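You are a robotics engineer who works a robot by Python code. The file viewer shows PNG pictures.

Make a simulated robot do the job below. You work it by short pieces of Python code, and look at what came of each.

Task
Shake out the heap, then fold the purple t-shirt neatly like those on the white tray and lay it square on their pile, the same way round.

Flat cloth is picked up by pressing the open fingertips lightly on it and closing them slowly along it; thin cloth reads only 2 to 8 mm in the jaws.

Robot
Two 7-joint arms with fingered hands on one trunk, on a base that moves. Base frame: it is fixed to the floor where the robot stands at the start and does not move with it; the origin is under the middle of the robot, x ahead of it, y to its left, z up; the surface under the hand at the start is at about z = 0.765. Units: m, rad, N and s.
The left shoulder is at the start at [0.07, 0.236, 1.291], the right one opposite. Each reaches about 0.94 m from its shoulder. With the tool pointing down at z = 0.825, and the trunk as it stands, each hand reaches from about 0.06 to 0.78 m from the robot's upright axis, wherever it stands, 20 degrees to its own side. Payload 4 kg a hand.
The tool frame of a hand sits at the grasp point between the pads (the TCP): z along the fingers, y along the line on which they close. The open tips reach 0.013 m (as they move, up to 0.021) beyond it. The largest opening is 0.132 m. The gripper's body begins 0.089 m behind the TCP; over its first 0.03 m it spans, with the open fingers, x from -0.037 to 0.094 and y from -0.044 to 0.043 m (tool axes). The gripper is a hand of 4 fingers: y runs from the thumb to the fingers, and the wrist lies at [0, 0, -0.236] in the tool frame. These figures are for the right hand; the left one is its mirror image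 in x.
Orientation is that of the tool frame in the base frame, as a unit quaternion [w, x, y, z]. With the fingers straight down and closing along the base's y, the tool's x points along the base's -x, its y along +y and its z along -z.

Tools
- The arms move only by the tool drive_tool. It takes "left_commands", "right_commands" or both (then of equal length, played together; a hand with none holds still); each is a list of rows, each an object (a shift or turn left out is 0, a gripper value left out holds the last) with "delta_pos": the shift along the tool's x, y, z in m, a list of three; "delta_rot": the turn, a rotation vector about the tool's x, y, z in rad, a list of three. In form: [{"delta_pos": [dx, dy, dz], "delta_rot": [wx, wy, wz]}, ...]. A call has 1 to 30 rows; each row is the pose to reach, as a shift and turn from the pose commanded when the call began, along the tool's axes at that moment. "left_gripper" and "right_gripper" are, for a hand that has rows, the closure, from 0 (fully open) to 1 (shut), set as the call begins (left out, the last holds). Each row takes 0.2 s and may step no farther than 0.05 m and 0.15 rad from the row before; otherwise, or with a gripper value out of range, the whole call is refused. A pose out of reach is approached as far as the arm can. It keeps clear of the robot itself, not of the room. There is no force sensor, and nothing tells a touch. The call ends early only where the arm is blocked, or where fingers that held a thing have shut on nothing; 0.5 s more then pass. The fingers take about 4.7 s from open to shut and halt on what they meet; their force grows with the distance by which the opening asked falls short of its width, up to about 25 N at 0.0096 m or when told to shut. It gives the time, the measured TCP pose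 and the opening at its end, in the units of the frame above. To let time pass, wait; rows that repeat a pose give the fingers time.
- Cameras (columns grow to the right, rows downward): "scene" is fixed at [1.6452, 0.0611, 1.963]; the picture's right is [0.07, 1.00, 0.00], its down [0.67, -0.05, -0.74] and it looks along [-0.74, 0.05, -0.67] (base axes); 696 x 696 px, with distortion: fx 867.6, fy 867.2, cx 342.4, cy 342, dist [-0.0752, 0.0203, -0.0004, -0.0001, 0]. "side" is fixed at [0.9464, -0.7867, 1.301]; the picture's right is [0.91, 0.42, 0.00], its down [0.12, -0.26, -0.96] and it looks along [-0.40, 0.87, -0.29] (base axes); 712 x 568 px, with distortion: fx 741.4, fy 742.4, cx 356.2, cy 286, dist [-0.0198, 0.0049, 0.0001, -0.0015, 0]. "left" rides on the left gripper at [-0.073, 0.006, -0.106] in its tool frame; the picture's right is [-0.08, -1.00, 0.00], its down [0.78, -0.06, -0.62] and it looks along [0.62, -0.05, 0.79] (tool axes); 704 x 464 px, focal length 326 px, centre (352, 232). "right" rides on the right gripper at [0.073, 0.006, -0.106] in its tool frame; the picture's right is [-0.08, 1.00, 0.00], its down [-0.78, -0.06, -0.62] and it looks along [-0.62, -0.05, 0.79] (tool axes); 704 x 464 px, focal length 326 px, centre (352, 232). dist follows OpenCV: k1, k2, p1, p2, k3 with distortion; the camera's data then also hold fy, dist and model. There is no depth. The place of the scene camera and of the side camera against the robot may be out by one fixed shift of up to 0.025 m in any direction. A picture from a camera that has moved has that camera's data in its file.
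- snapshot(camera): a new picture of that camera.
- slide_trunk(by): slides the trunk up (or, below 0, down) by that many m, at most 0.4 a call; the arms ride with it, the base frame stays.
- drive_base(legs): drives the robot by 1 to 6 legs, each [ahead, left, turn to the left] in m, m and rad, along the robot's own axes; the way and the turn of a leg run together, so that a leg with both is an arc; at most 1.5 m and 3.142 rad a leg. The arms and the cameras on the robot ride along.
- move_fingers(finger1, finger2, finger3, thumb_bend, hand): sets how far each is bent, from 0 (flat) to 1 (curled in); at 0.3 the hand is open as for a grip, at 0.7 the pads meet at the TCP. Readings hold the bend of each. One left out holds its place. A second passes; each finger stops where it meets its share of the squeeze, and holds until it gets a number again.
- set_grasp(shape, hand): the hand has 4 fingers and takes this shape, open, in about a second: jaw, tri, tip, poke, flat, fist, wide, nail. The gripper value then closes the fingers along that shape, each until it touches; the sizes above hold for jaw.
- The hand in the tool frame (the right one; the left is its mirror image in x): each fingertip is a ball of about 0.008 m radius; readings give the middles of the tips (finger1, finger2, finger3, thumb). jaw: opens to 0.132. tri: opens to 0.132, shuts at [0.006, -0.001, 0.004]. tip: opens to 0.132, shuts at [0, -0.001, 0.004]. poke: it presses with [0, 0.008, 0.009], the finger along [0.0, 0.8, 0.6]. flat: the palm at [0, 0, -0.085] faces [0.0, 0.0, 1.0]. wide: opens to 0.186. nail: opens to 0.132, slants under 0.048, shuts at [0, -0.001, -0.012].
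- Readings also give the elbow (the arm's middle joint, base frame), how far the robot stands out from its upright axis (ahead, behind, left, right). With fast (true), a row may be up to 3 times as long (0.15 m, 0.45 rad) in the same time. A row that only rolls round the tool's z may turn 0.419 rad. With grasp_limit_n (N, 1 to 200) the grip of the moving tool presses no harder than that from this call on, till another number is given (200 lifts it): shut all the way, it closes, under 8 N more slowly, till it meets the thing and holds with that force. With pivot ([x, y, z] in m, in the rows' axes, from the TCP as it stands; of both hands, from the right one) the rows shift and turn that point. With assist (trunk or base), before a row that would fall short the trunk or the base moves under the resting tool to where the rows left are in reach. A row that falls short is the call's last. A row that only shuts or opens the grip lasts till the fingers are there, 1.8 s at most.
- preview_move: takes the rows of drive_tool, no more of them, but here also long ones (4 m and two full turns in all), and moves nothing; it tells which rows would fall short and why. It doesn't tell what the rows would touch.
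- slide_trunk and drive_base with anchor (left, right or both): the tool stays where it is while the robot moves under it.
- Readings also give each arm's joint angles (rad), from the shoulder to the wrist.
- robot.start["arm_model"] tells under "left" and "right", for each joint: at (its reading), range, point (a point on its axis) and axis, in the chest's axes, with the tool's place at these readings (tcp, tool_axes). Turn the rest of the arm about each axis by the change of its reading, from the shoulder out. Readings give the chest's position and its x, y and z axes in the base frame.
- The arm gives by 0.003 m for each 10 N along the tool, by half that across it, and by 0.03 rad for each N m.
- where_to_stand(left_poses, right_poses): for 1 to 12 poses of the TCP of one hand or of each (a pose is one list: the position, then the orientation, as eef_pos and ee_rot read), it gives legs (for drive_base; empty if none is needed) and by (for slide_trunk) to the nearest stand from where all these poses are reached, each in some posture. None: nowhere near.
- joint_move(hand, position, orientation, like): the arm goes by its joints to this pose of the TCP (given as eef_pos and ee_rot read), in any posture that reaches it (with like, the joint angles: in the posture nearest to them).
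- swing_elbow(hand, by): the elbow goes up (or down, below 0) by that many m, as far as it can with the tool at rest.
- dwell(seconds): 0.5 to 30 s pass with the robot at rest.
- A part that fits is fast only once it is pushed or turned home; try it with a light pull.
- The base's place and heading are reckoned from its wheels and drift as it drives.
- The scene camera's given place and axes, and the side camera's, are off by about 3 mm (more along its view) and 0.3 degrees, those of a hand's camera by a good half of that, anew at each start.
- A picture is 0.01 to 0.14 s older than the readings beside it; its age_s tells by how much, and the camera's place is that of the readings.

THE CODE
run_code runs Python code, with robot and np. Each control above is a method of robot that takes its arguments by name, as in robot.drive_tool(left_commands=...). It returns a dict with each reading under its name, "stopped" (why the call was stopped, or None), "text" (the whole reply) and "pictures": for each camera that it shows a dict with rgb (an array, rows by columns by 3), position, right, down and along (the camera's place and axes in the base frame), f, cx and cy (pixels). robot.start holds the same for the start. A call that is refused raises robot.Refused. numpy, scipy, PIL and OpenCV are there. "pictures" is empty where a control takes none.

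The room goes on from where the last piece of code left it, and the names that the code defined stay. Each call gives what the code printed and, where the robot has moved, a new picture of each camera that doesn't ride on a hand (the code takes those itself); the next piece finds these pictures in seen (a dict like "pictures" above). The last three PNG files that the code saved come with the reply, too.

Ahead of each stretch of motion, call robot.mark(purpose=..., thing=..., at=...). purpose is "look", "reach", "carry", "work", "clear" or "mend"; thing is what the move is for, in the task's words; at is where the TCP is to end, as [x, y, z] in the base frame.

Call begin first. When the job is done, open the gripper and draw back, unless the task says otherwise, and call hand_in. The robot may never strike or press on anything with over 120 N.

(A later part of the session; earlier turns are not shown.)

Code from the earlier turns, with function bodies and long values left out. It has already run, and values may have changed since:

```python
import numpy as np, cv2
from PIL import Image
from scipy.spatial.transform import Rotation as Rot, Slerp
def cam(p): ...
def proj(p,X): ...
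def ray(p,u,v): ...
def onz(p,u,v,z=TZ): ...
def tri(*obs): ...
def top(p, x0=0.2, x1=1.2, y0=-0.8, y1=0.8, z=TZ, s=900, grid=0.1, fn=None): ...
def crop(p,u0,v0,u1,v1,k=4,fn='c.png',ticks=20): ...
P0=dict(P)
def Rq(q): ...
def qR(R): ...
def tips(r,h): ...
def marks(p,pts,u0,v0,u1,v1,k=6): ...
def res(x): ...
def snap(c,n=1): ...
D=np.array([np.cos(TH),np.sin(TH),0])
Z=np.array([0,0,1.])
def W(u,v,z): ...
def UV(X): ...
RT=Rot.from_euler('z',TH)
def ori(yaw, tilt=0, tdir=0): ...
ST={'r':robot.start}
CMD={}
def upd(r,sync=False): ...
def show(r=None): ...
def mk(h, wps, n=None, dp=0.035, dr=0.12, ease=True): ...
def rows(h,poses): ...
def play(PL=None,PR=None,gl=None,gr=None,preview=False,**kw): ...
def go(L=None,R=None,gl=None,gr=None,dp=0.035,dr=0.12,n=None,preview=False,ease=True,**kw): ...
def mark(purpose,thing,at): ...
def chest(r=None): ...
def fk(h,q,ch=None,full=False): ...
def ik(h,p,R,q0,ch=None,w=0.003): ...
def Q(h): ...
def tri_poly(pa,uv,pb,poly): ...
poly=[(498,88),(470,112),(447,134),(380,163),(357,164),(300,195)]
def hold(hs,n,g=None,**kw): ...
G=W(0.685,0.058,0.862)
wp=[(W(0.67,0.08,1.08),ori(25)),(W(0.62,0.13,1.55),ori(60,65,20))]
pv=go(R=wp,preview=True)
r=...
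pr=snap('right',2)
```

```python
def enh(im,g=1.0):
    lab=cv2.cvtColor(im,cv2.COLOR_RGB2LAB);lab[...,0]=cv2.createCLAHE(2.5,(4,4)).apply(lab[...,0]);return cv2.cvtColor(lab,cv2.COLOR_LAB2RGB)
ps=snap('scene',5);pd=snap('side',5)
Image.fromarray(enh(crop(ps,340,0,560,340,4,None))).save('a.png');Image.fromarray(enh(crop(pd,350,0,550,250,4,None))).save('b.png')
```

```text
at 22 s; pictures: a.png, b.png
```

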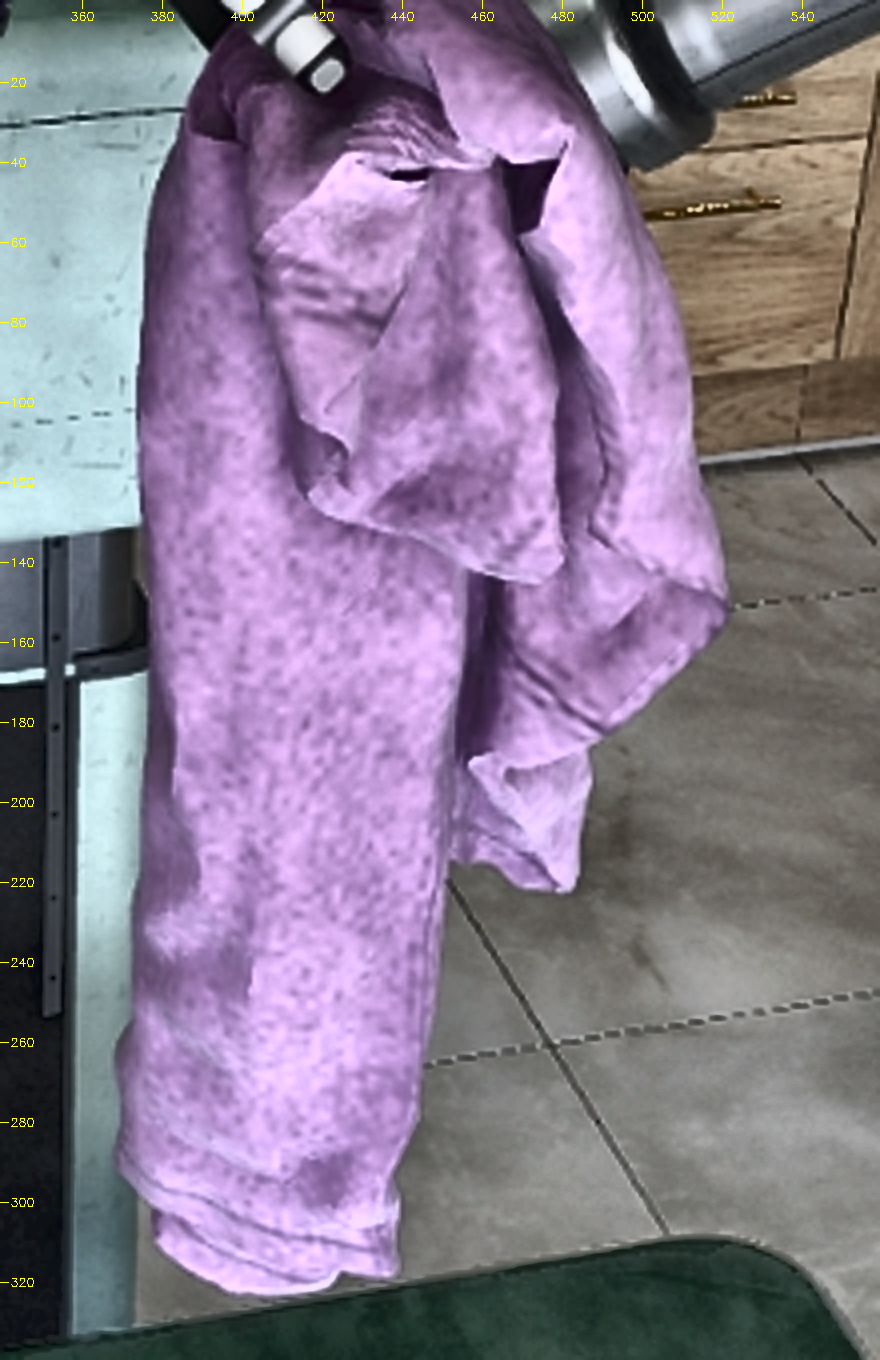

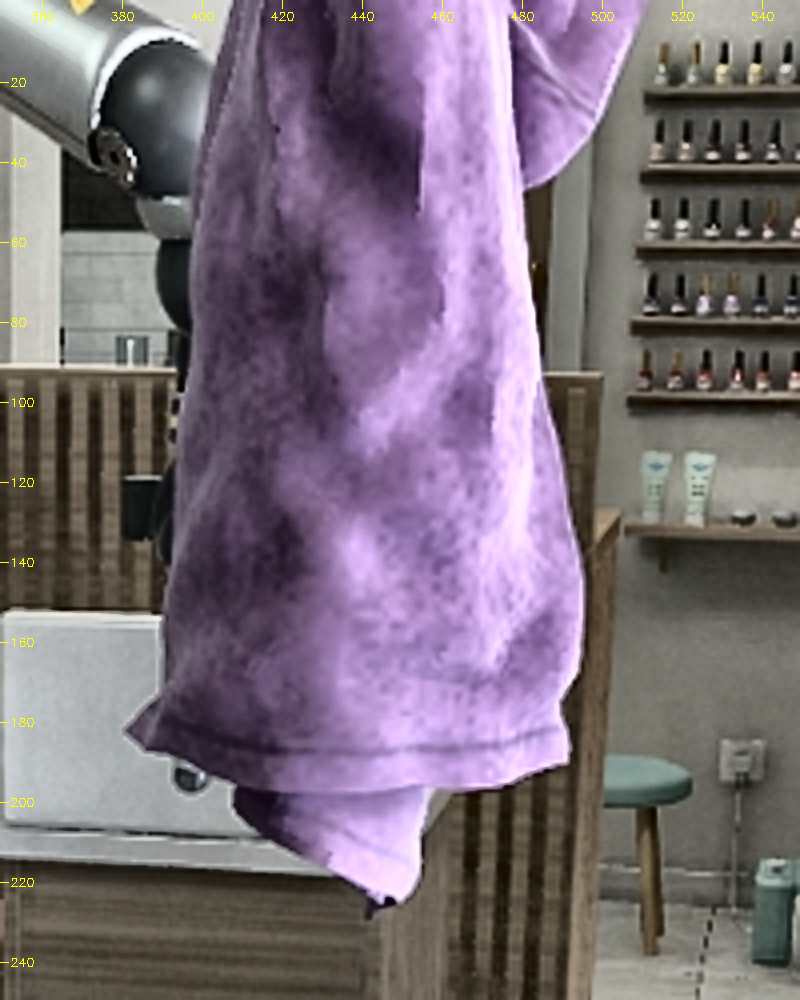

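```python
def onu(p,u,v,U):
    c,w=ray(p,u,v); return c+w*(U-c@D)/(w@D)
for uv in [(490,130),(520,150),(490,183),(465,160),(482,221),(478,143),(417,124),(435,320)]:
    print(uv,[UV(onu(ps,*uv,U)).round(3).tolist() for U in (0.55,0.62,0.69)])
print(tri_poly(ps,(478,143),pd,[(510,0),(497,32),(481,46)]),tri_poly(ps,(417,124),pd,[(510,0),(497,32),(481,46)]))
def ori2(zdir,ydir):
    z=np.array(zdir,float);z/=np.linalg.norm(z);y=np.array(ydir,float);y-=z*(y@z);y/=np.linalg.norm(y)
    return RT*Rot.from_matrix(np.array([np.cross(y,z),y,z]).T)
def camdir(h,R): return (RT.inv()*R).apply([0.62 if h=='left' else -0.62,-0.05,0.79]).round(2)
for y in ([-1,0,0],[1,0,0],[0,0,-1],[0,0,1]):
    R=ori2([0.3,-1,-0.1],y);print(y,camdir('left',R));go(L=[(W(0.56,0.46,1.28),R)],preview=True)
```

```text
(490, 130) [[0.55, 0.265, 1.338], [0.62, 0.233, 1.379], [0.69, 0.201, 1.42]]
(520, 150) [[0.55, 0.319, 1.297], [0.62, 0.283, 1.34], [0.69, 0.248, 1.384]]
(490, 183) [[0.55, 0.276, 1.244], [0.62, 0.243, 1.291], [0.69, 0.21, 1.338]]
(465, 160) [[0.55, 0.23, 1.291], [0.62, 0.2, 1.335], [0.69, 0.17, 1.379]]
(482, 221) [[0.55, 0.271, 1.173], [0.62, 0.238, 1.225], [0.69, 0.206, 1.277]]
(478, 143) [[0.55, 0.248, 1.318], [0.62, 0.217, 1.36], [0.69, 0.186, 1.403]]
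(417, 124) [[0.55, 0.149, 1.362], [0.62, 0.125, 1.401], [0.69, 0.1, 1.441]]
(435, 320) [[0.55, 0.205, 0.975], [0.62, 0.177, 1.04], [0.69, 0.149, 1.105]]
(array([0.711 , 0.1816, 1.3978]), 0.015, array([510.,   0.])) (array([0.7063, 0.104 , 1.4099]), 0.0351, array([510.,   0.]))
[-1, 0, 0] [ 0.27 -0.8   0.54]
every row is in reach
left fingertips at the last pose, as now bent (base frame): [[0.407, 0.512, 1.256], [0.407, 0.51, 1.279], [0.407, 0.507, 1.302], [0.541, 0.578, 1.284]]
[1, 0, 0] [ 0.18 -0.71 -0.69]
every row is in reach
left fingertips at the last pose, as now bent (base frame): [[0.54, 0.574, 1.307], [0.539, 0.576, 1.284], [0.539, 0.578, 1.261], [0.405, 0.51, 1.279]]
[0, 0, -1] [-0.37 -0.94 -0.03]
every row is in reach
left fingertips at the last pose, as now bent (base frame): [[0.491, 0.56, 1.208], [0.47, 0.549, 1.208], [0.449, 0.539, 1.208], [0.476, 0.537, 1.357]]
[0, 0, 1] [ 0.82 -0.57 -0.13]
left hand would fall short: row 13, 14, 15, 16, 17, 18, 19, 20, 21, 22, 23, 24, 25, 26, 27, 28, 29, 30 (row 13: joint 2, 7 at its end (1 is at the shoulder); short by 0.009 m and 0.14 rad; another posture of the arm reaches the last pose; with assist the robot looks for a place from which the rows are in reach)
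left fingertips at the last pose, as now bent (base frame): [[0.456, 0.526, 1.355], [0.476, 0.536, 1.355], [0.497, 0.547, 1.355], [0.469, 0.55, 1.206]]
at 22 s; pictures: scene, side
```

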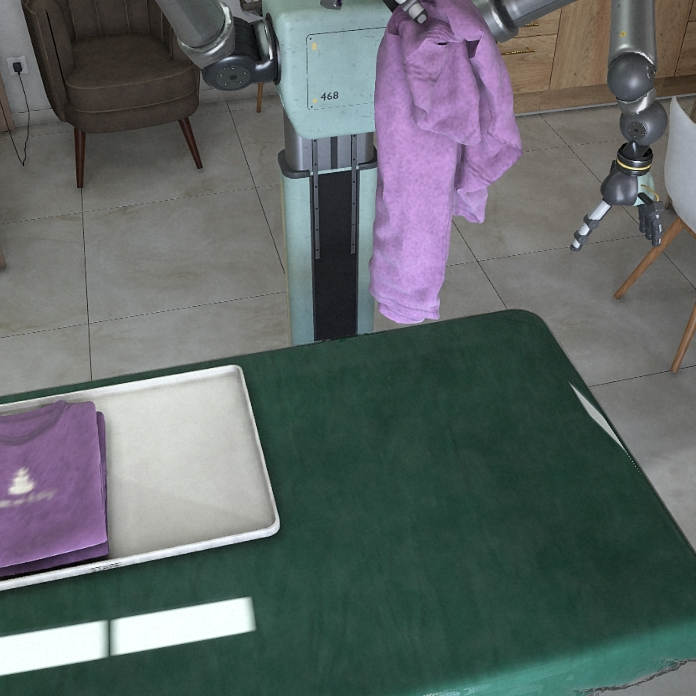

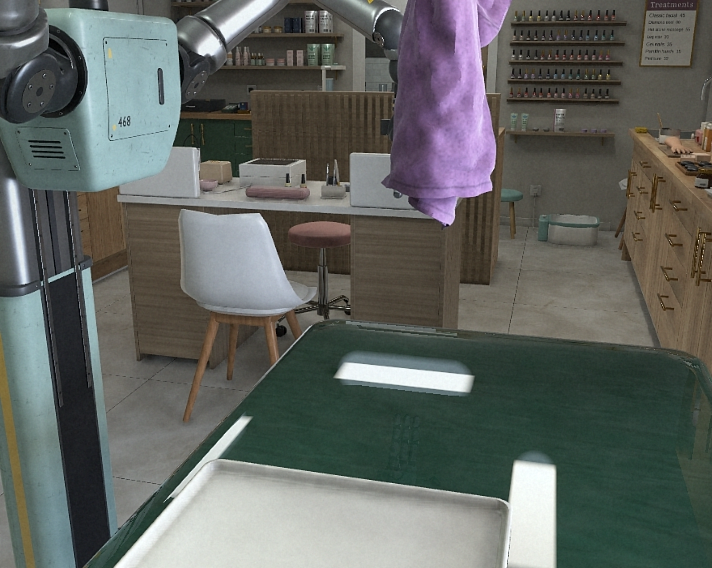

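```python
wp=[(W(0.60,0.45,1.35),ori2([0.1,-1,-0.5],[-1,0,0]))]
pv=go(L=wp,preview=True)
if 'every row' in pv['text']:
    mark('reach','purple t-shirt',wp[-1][0]); go(L=wp,gl=0.3);show()
pl=snap('left',4);ps=snap('scene',4);Image.fromarray(enh(cv2.resize(pl['rgb'],None,fx=2,fy=2,interpolation=cv2.INTER_CUBIC))).save('l.png')
```

```text
every row is in reach
left fingertips at the last pose, as now bent (base frame): [[0.44, 0.531, 1.326], [0.441, 0.521, 1.347], [0.443, 0.511, 1.367], [0.586, 0.56, 1.353]]
t 26.3 stopped None base [-0.0297, 0.1714, 0.172] trunk [-0.77, 0.17]
left uvz [0.6009 0.4482 1.3512] z [ 0.09 -0.89 -0.45] y [-1.   -0.08 -0.04] open 0.0928 q [-0.911, 2.203, 1.206, 1.161, -1.164, 1.292, -0.812] elb [0.26 0.67 1.42]
right uvz [0.6202 0.1274 1.5505] z [ 0.85  0.32 -0.42] y [-0.52  0.63 -0.58] open 0.0 q [2.681, 0.489, -1.808, 1.607, -1.04, 0.133, 0.288] elb [ 0.22 -0.2   1.58]
at 27 s; pictures: scene, side, l.png
```

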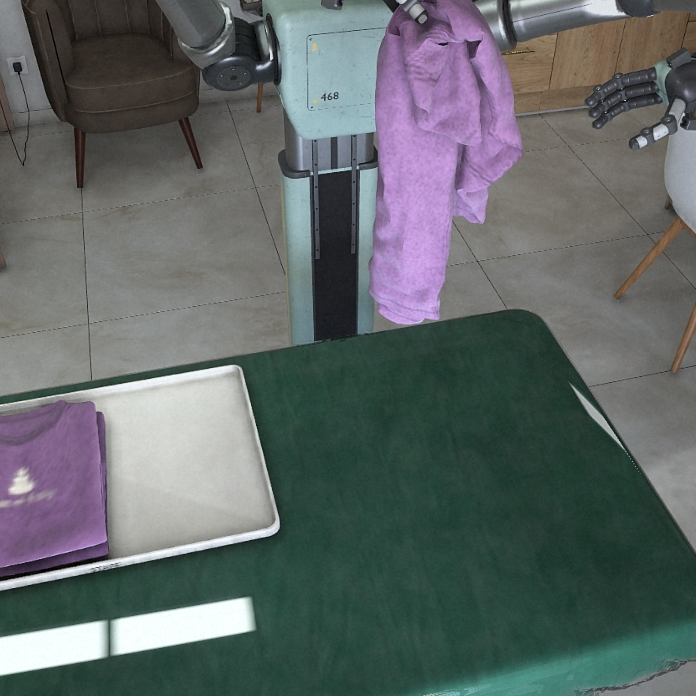

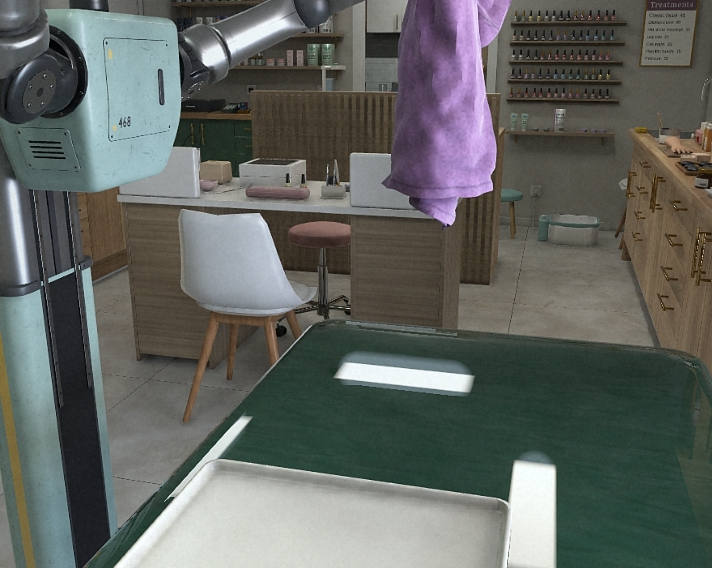

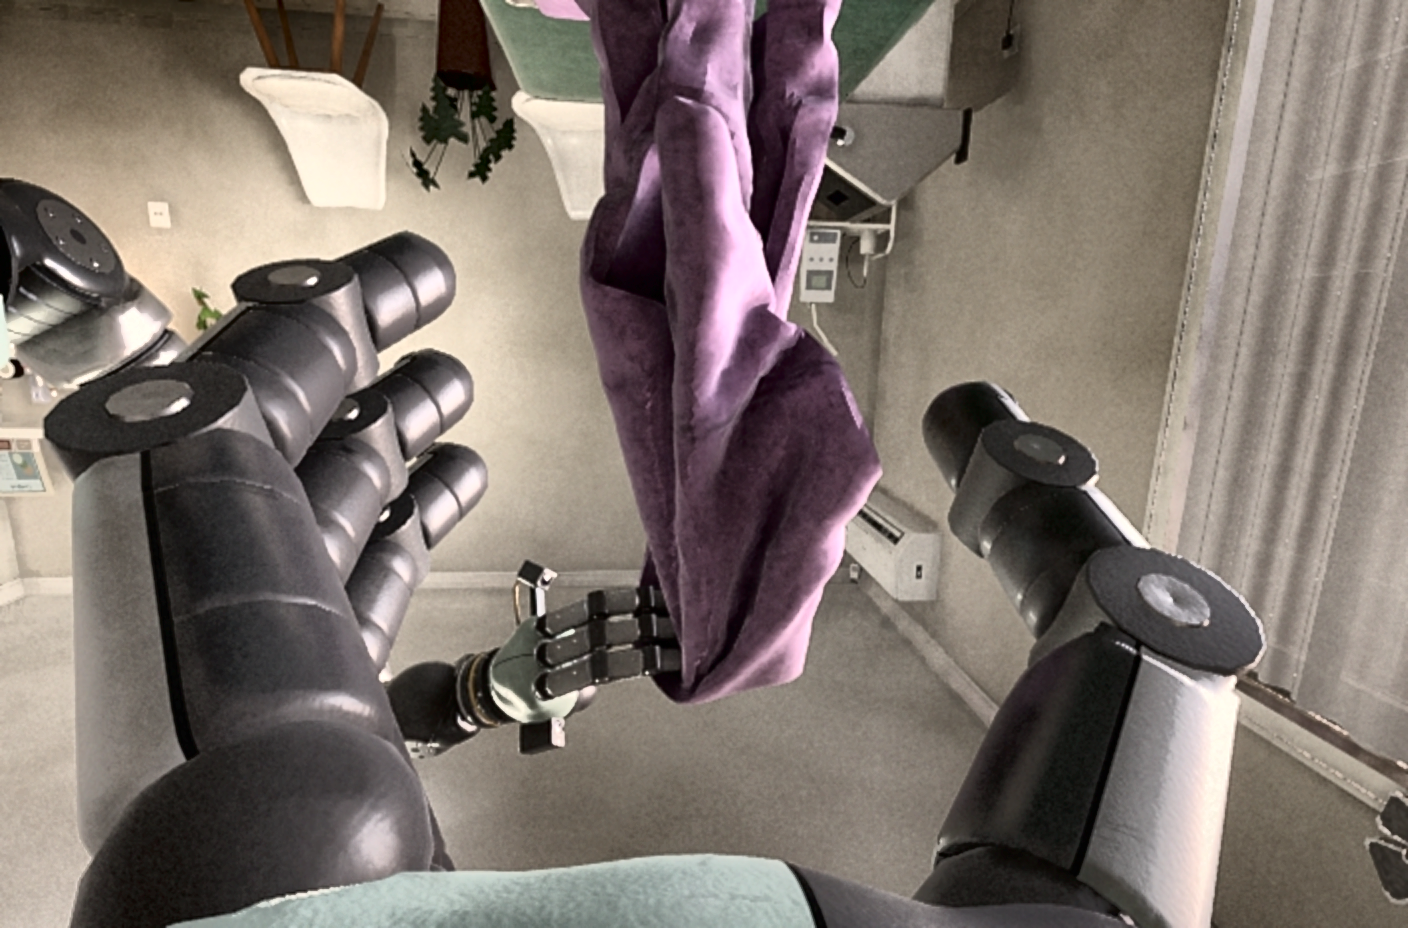

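```python
def big(p,u0,v0,u1,v1,k=4,gam=0.7,flip=False,fn=None,pts=None,cl=True):
    im=cv2.resize(np.ascontiguousarray(p['rgb'][v0:v1,u0:u1]),None,fx=k,fy=k,interpolation=cv2.INTER_CUBIC)
    im=(255*(im/255.)**gam).astype(np.uint8)
    if cl: im=enh(im)
    if pts is not None:
        for i,(u,v) in enumerate(proj(p,np.array(pts))):
            cv2.circle(im,(int((u-u0+.5)*k),int((v-v0+.5)*k)),3,(0,255,0),-1)
    if flip: im=np.ascontiguousarray(im[::-1,::-1])
    H,Wd=im.shape[:2]
    for u in range((u0//20+1)*20,u1,20):
        x=int((u-u0+.5)*k);x=Wd-x if flip else x;cv2.line(im,(x,0),(x,8),(255,255,0),1);cv2.putText(im,str(u),(x-12,20),0,0.4,(255,255,0),1)
    for v in range((v0//20+1)*20,v1,20):
        y=int((v-v0+.5)*k);y=H-y if flip else y;cv2.line(im,(0,y),(8,y),(255,255,0),1);cv2.putText(im,str(v),(10,y+4),0,0.4,(255,255,0),1)
    if fn: Image.fromarray(im).save(fn)
    return im
pl=snap('left',10);ps=snap('scene',10)
big(pl,270,0,460,360,4,0.6,True,'a.png');big(ps,420,20,540,240,6,1.2,False,'b.png')
for uv in [(520,150),(490,130),(490,183),(482,221),(478,143),(481,33),(457,190)]:
    print(uv,[proj(pl,onu(ps,*uv,U)[None])[0].round(0).tolist() for U in (0.52,0.56,0.60,0.64,0.68,0.72)])
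```

```text
(520, 150) [[216.0, 76.0], [281.0, 122.0], [332.0, 158.0], [373.0, 188.0], [407.0, 212.0], [435.0, 232.0]]
(490, 130) [[238.0, 146.0], [287.0, 175.0], [329.0, 199.0], [364.0, 219.0], [394.0, 236.0], [420.0, 251.0]]
(490, 183) [[229.0, 15.0], [285.0, 64.0], [331.0, 104.0], [368.0, 138.0], [400.0, 166.0], [427.0, 190.0]]
(482, 221) [[227.0, -91.0], [285.0, -26.0], [332.0, 27.0], [370.0, 71.0], [402.0, 107.0], [430.0, 138.0]]
(478, 143) [[241.0, 124.0], [288.0, 154.0], [328.0, 179.0], [362.0, 201.0], [392.0, 220.0], [418.0, 236.0]]
(481, 33) [[251.0, 303.0], [291.0, 311.0], [326.0, 317.0], [356.0, 323.0], [384.0, 329.0], [408.0, 334.0]]
(457, 190) [[244.0, 36.0], [290.0, 75.0], [328.0, 109.0], [362.0, 137.0], [391.0, 162.0], [416.0, 184.0]]
at 27 s; pictures: a.png, b.png
```

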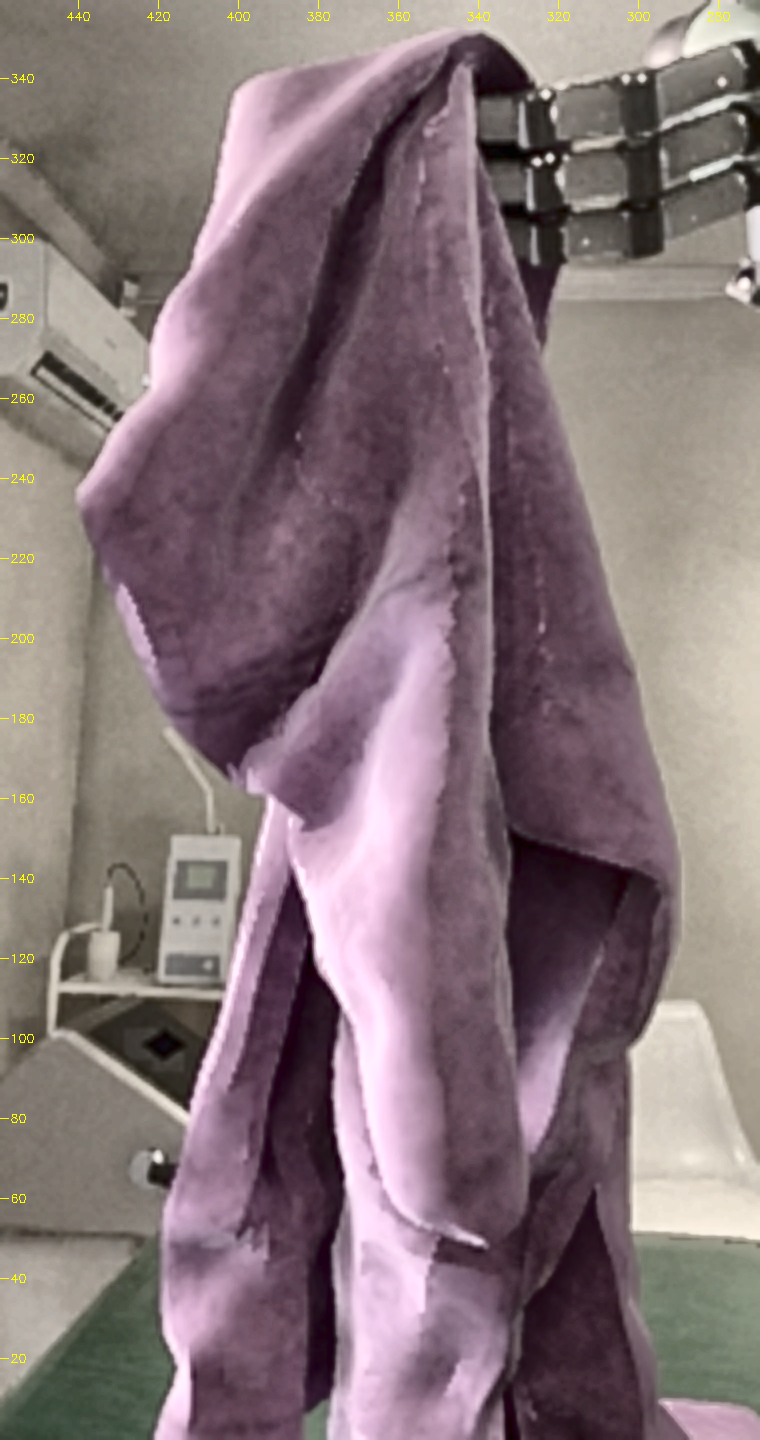

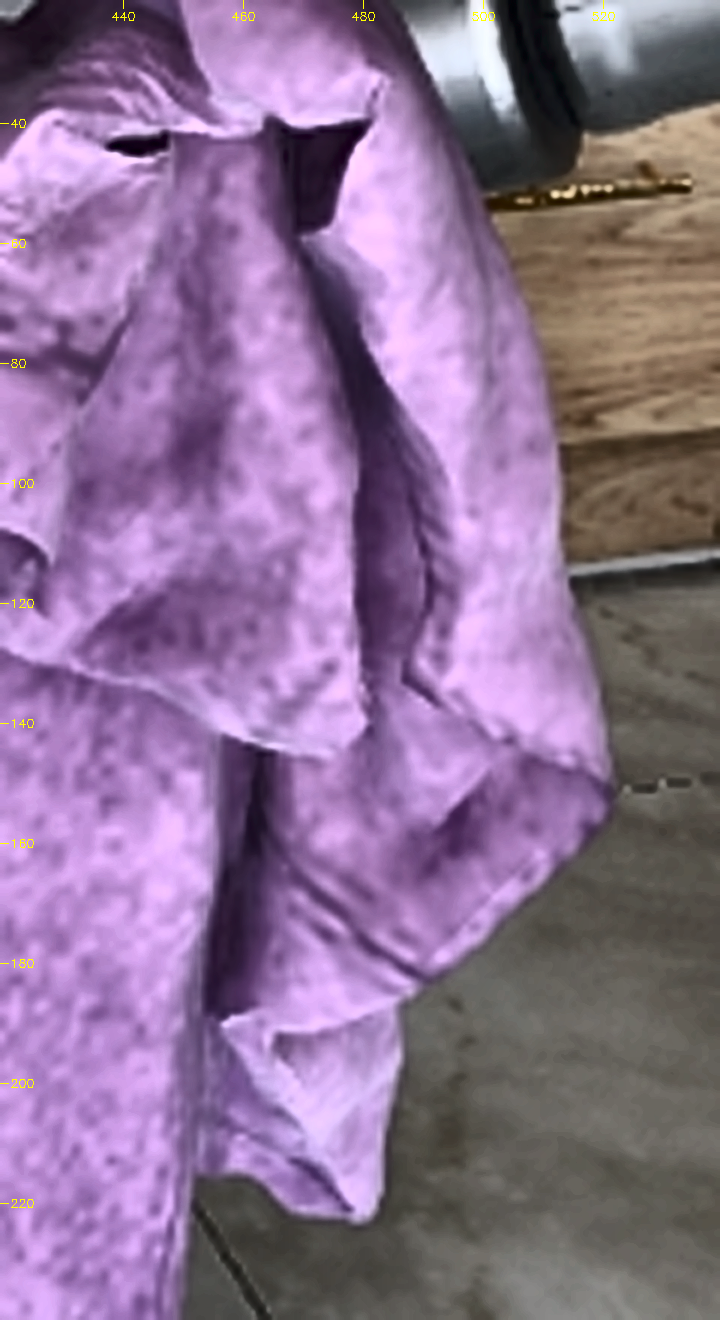

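```python
p,R=CMD['right']
seq=[-0.13,-0.13,0,0,-0.13,-0.13,0,0,-0.13,-0.13,0,0]
PR=[(p+Z*s,R) for s in seq]
mark('work','heap',p)
play(None,PR,fast=True);show();print(ST['r']['right_fingertips'])
upd(robot.dwell(seconds=1.5))
pl=snap('left',6);ps=snap('scene',6);pd=snap('side',4)
big(pl,250,0,480,360,4,0.6,True,'a.png');big(ps,350,0,560,350,4,1.2,False,'b.png');
```

```text
t 31.0 stopped None base [-0.0297, 0.1714, 0.172] trunk [-0.77, 0.17]
left uvz [0.6008 0.4477 1.3508] z [ 0.09 -0.89 -0.45] y [-1.   -0.08 -0.04] open 0.0928 q [-0.913, 2.203, 1.208, 1.162, -1.164, 1.29, -0.812] elb [0.26 0.67 1.42]
right uvz [0.6198 0.1277 1.5509] z [ 0.85  0.32 -0.42] y [-0.52  0.63 -0.58] open 0.0 q [2.683, 0.489, -1.808, 1.606, -1.042, 0.134, 0.288] elb [ 0.22 -0.2   1.58]
[[0.0229, 0.002, 0.0042], [0.0004, 0.0062, 0.006], [-0.0228, 0.0034, 0.0043], [0.0001, -0.0165, 0.0032]]
at 33 s; pictures: scene, side, a.png, b.png
```

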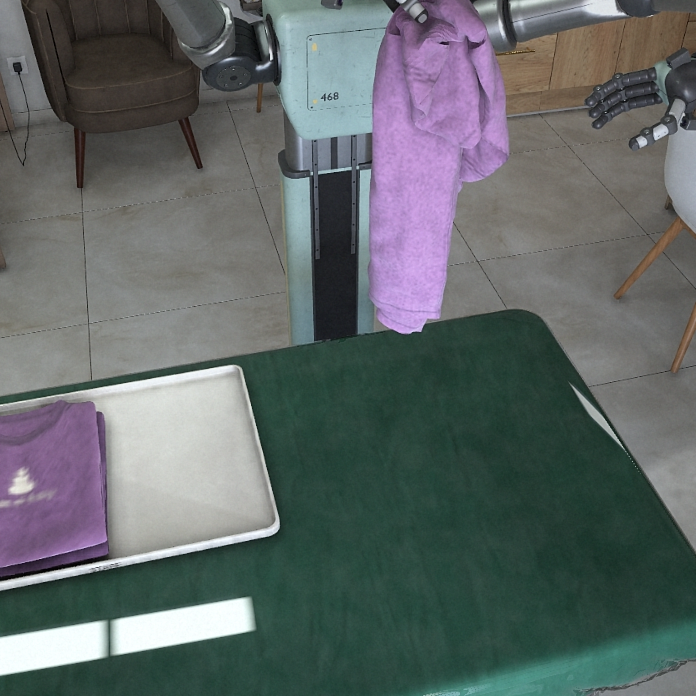

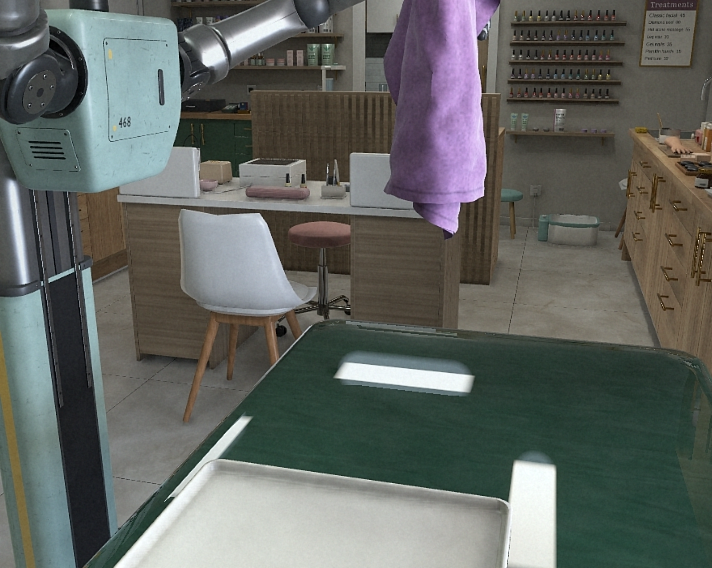

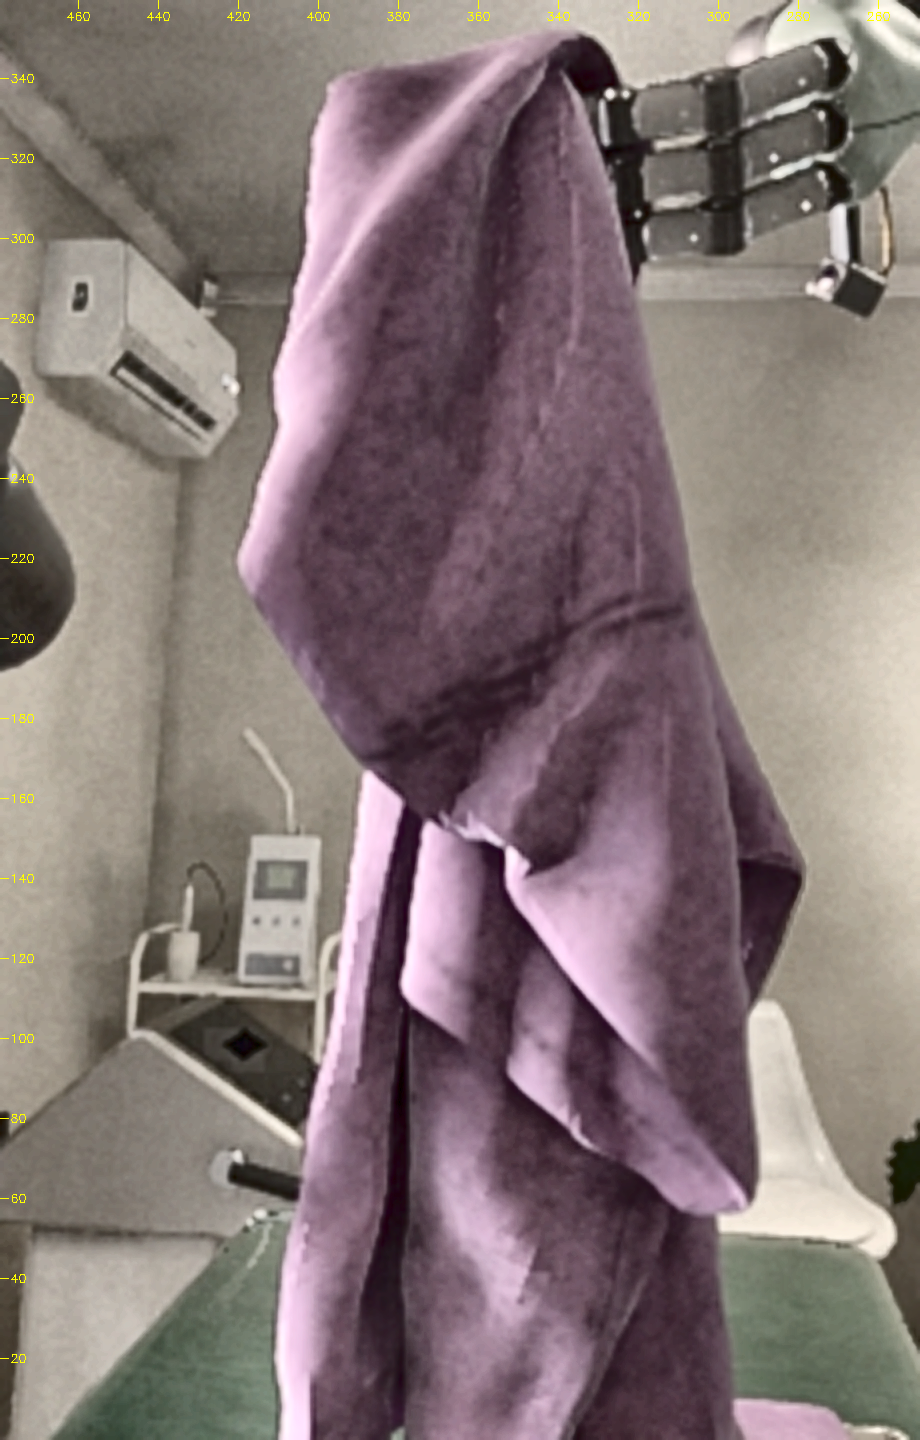

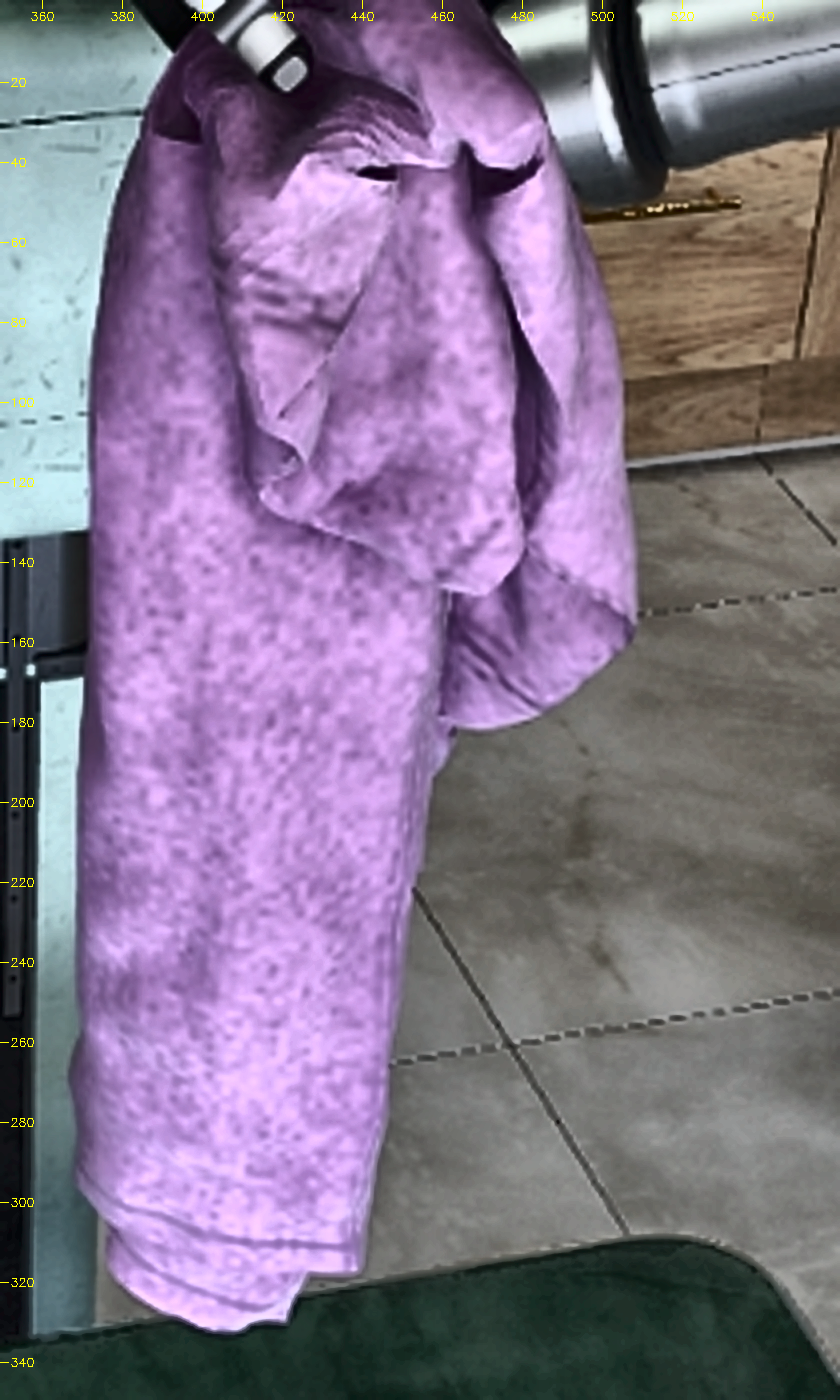

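```python
pl=snap('left',10);ps=snap('scene',10);pr=snap('right',4);pd=snap('side',6)
big(pl,320,120,440,260,7,0.55,True,'a.png');big(ps,395,0,520,200,7,1.3,False,'b.png');big(pd,370,0,520,120,7,0.9,False,'c.png')
poly=[(398,340),(411,265),(420,218),(400,188),(387,168),(367,153),(350,146),(295,58)]
for uv in [(485,32),(508,155),(500,166),(487,177),(475,180),(462,181),(487,137)]: print(uv,tri_poly(ps,uv,pl,poly))
```

```text
(485, 32) (array([0.7035, 0.1727, 1.5585]), 0.0005, array([399., 333.]))
(508, 155) (array([0.701 , 0.2257, 1.3854]), 0.0002, array([418., 215.]))
(500, 166) (array([0.678 , 0.2274, 1.3553]), 0.0, array([400., 188.]))
(487, 177) (array([0.605 , 0.2441, 1.292 ]), 0.0, array([335., 122.]))
(475, 180) (array([0.606 , 0.2253, 1.2899]), 0.0003, array([335., 122.]))
(462, 181) (array([0.6775, 0.1743, 1.3389]), 0.0001, array([389., 172.]))
(487, 137) (array([0.7126, 0.1874, 1.4223]), 0.0009, array([416., 239.]))
at 34 s; pictures: a.png, b.png, c.png
```

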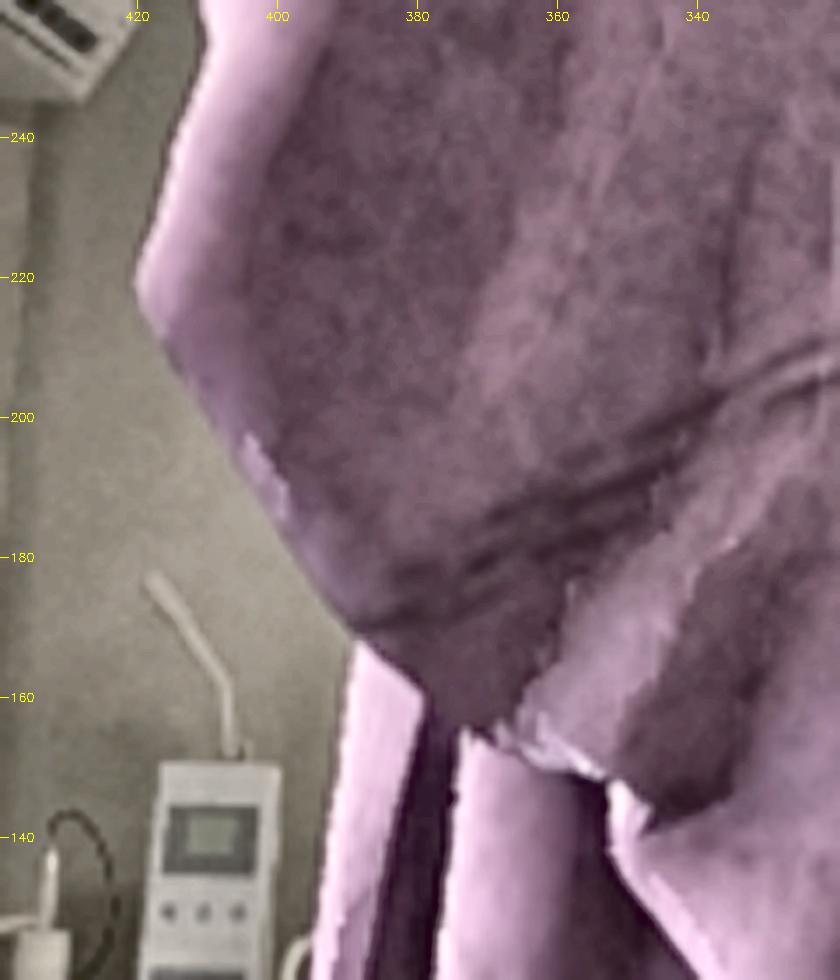

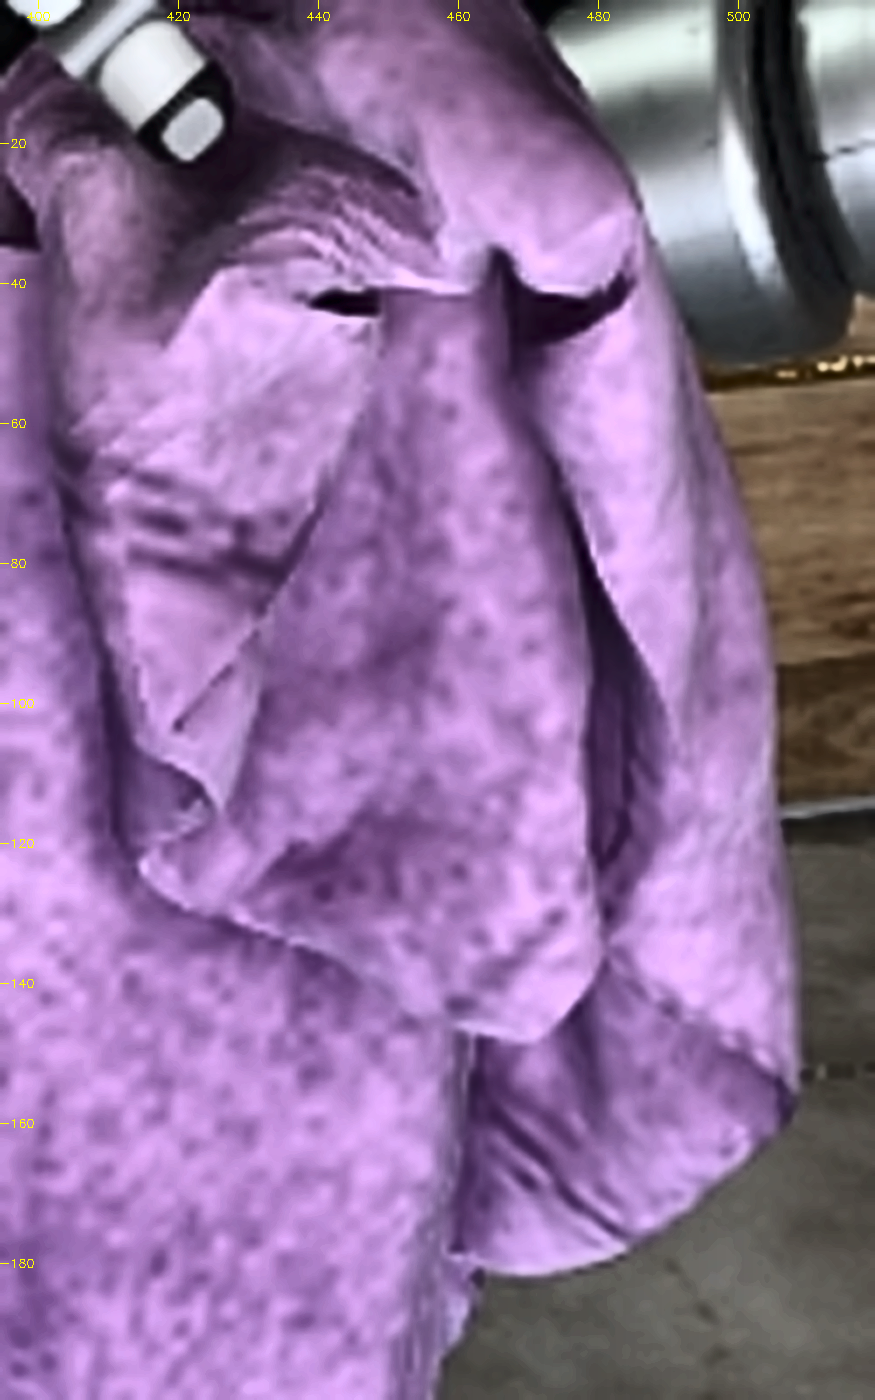

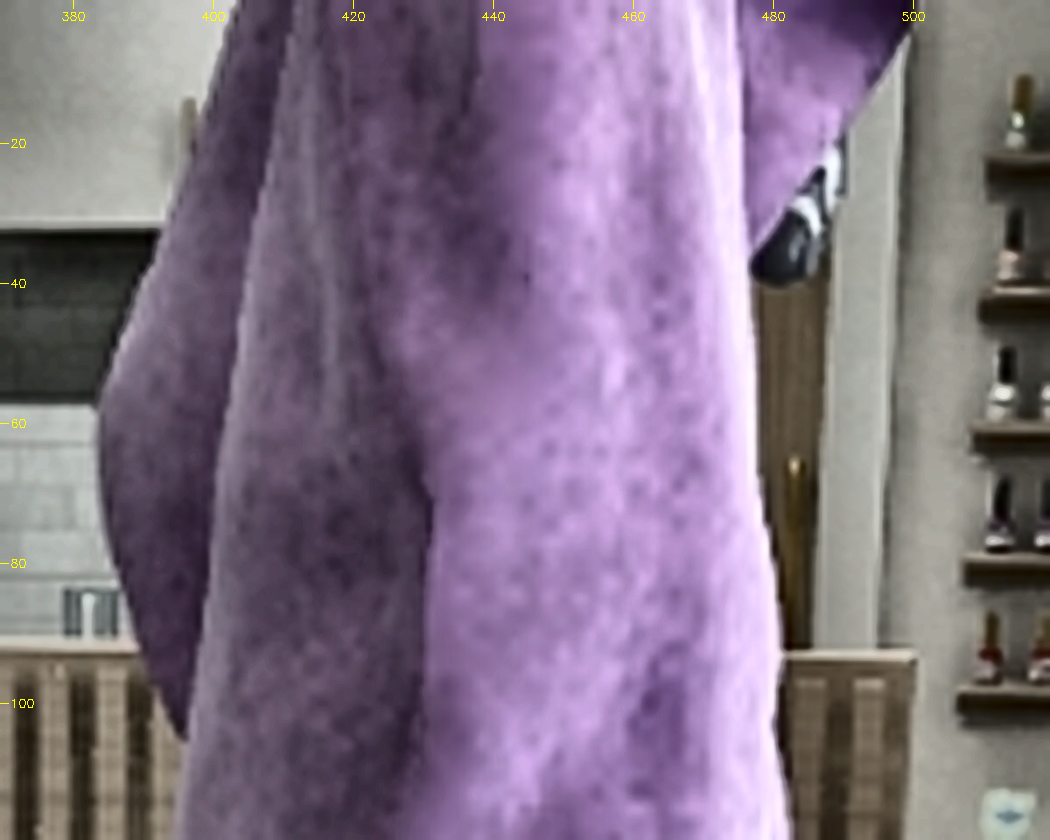

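```python
p,R=CMD['right']
R2=Rot.from_euler('z',42,degrees=True)*R
wp=[(W(0.60,0.15,1.56),R2)]
pv=go(R=wp,preview=True)
if 'every row' in pv['text']:
    mark('work','purple t-shirt',wp[-1][0]); go(R=wp,dr=0.08);show()
    upd(robot.dwell(seconds=1.5))
    pl=snap('left',8);ps=snap('scene',8);pd=snap('side',4)
    big(pl,230,0,480,380,4,0.6,True,'a.png');big(ps,380,0,580,260,5,1.2,False,'b.png');
```

```text
every row is in reach
right fingertips at the last pose, as now bent (base frame): [[0.576, 0.241, 1.542], [0.562, 0.254, 1.555], [0.551, 0.265, 1.573], [0.579, 0.253, 1.569]]
t 37.3 stopped None base [-0.0297, 0.1714, 0.172] trunk [-0.77, 0.17]
left uvz [0.6004 0.4478 1.3512] z [ 0.09 -0.89 -0.45] y [-1.   -0.08 -0.04] open 0.0928 q [-0.911, 2.201, 1.208, 1.164, -1.166, 1.29, -0.812] elb [0.26 0.67 1.42]
right uvz [0.5995 0.1477 1.5609] z [ 0.42  0.8  -0.42] y [-0.8   0.12 -0.58] open 0.0 q [2.471, 0.646, -1.712, 1.415, -0.707, 0.686, -0.271] elb [ 0.26 -0.25  1.52]
at 39 s; pictures: scene, side, a.png, b.png
```

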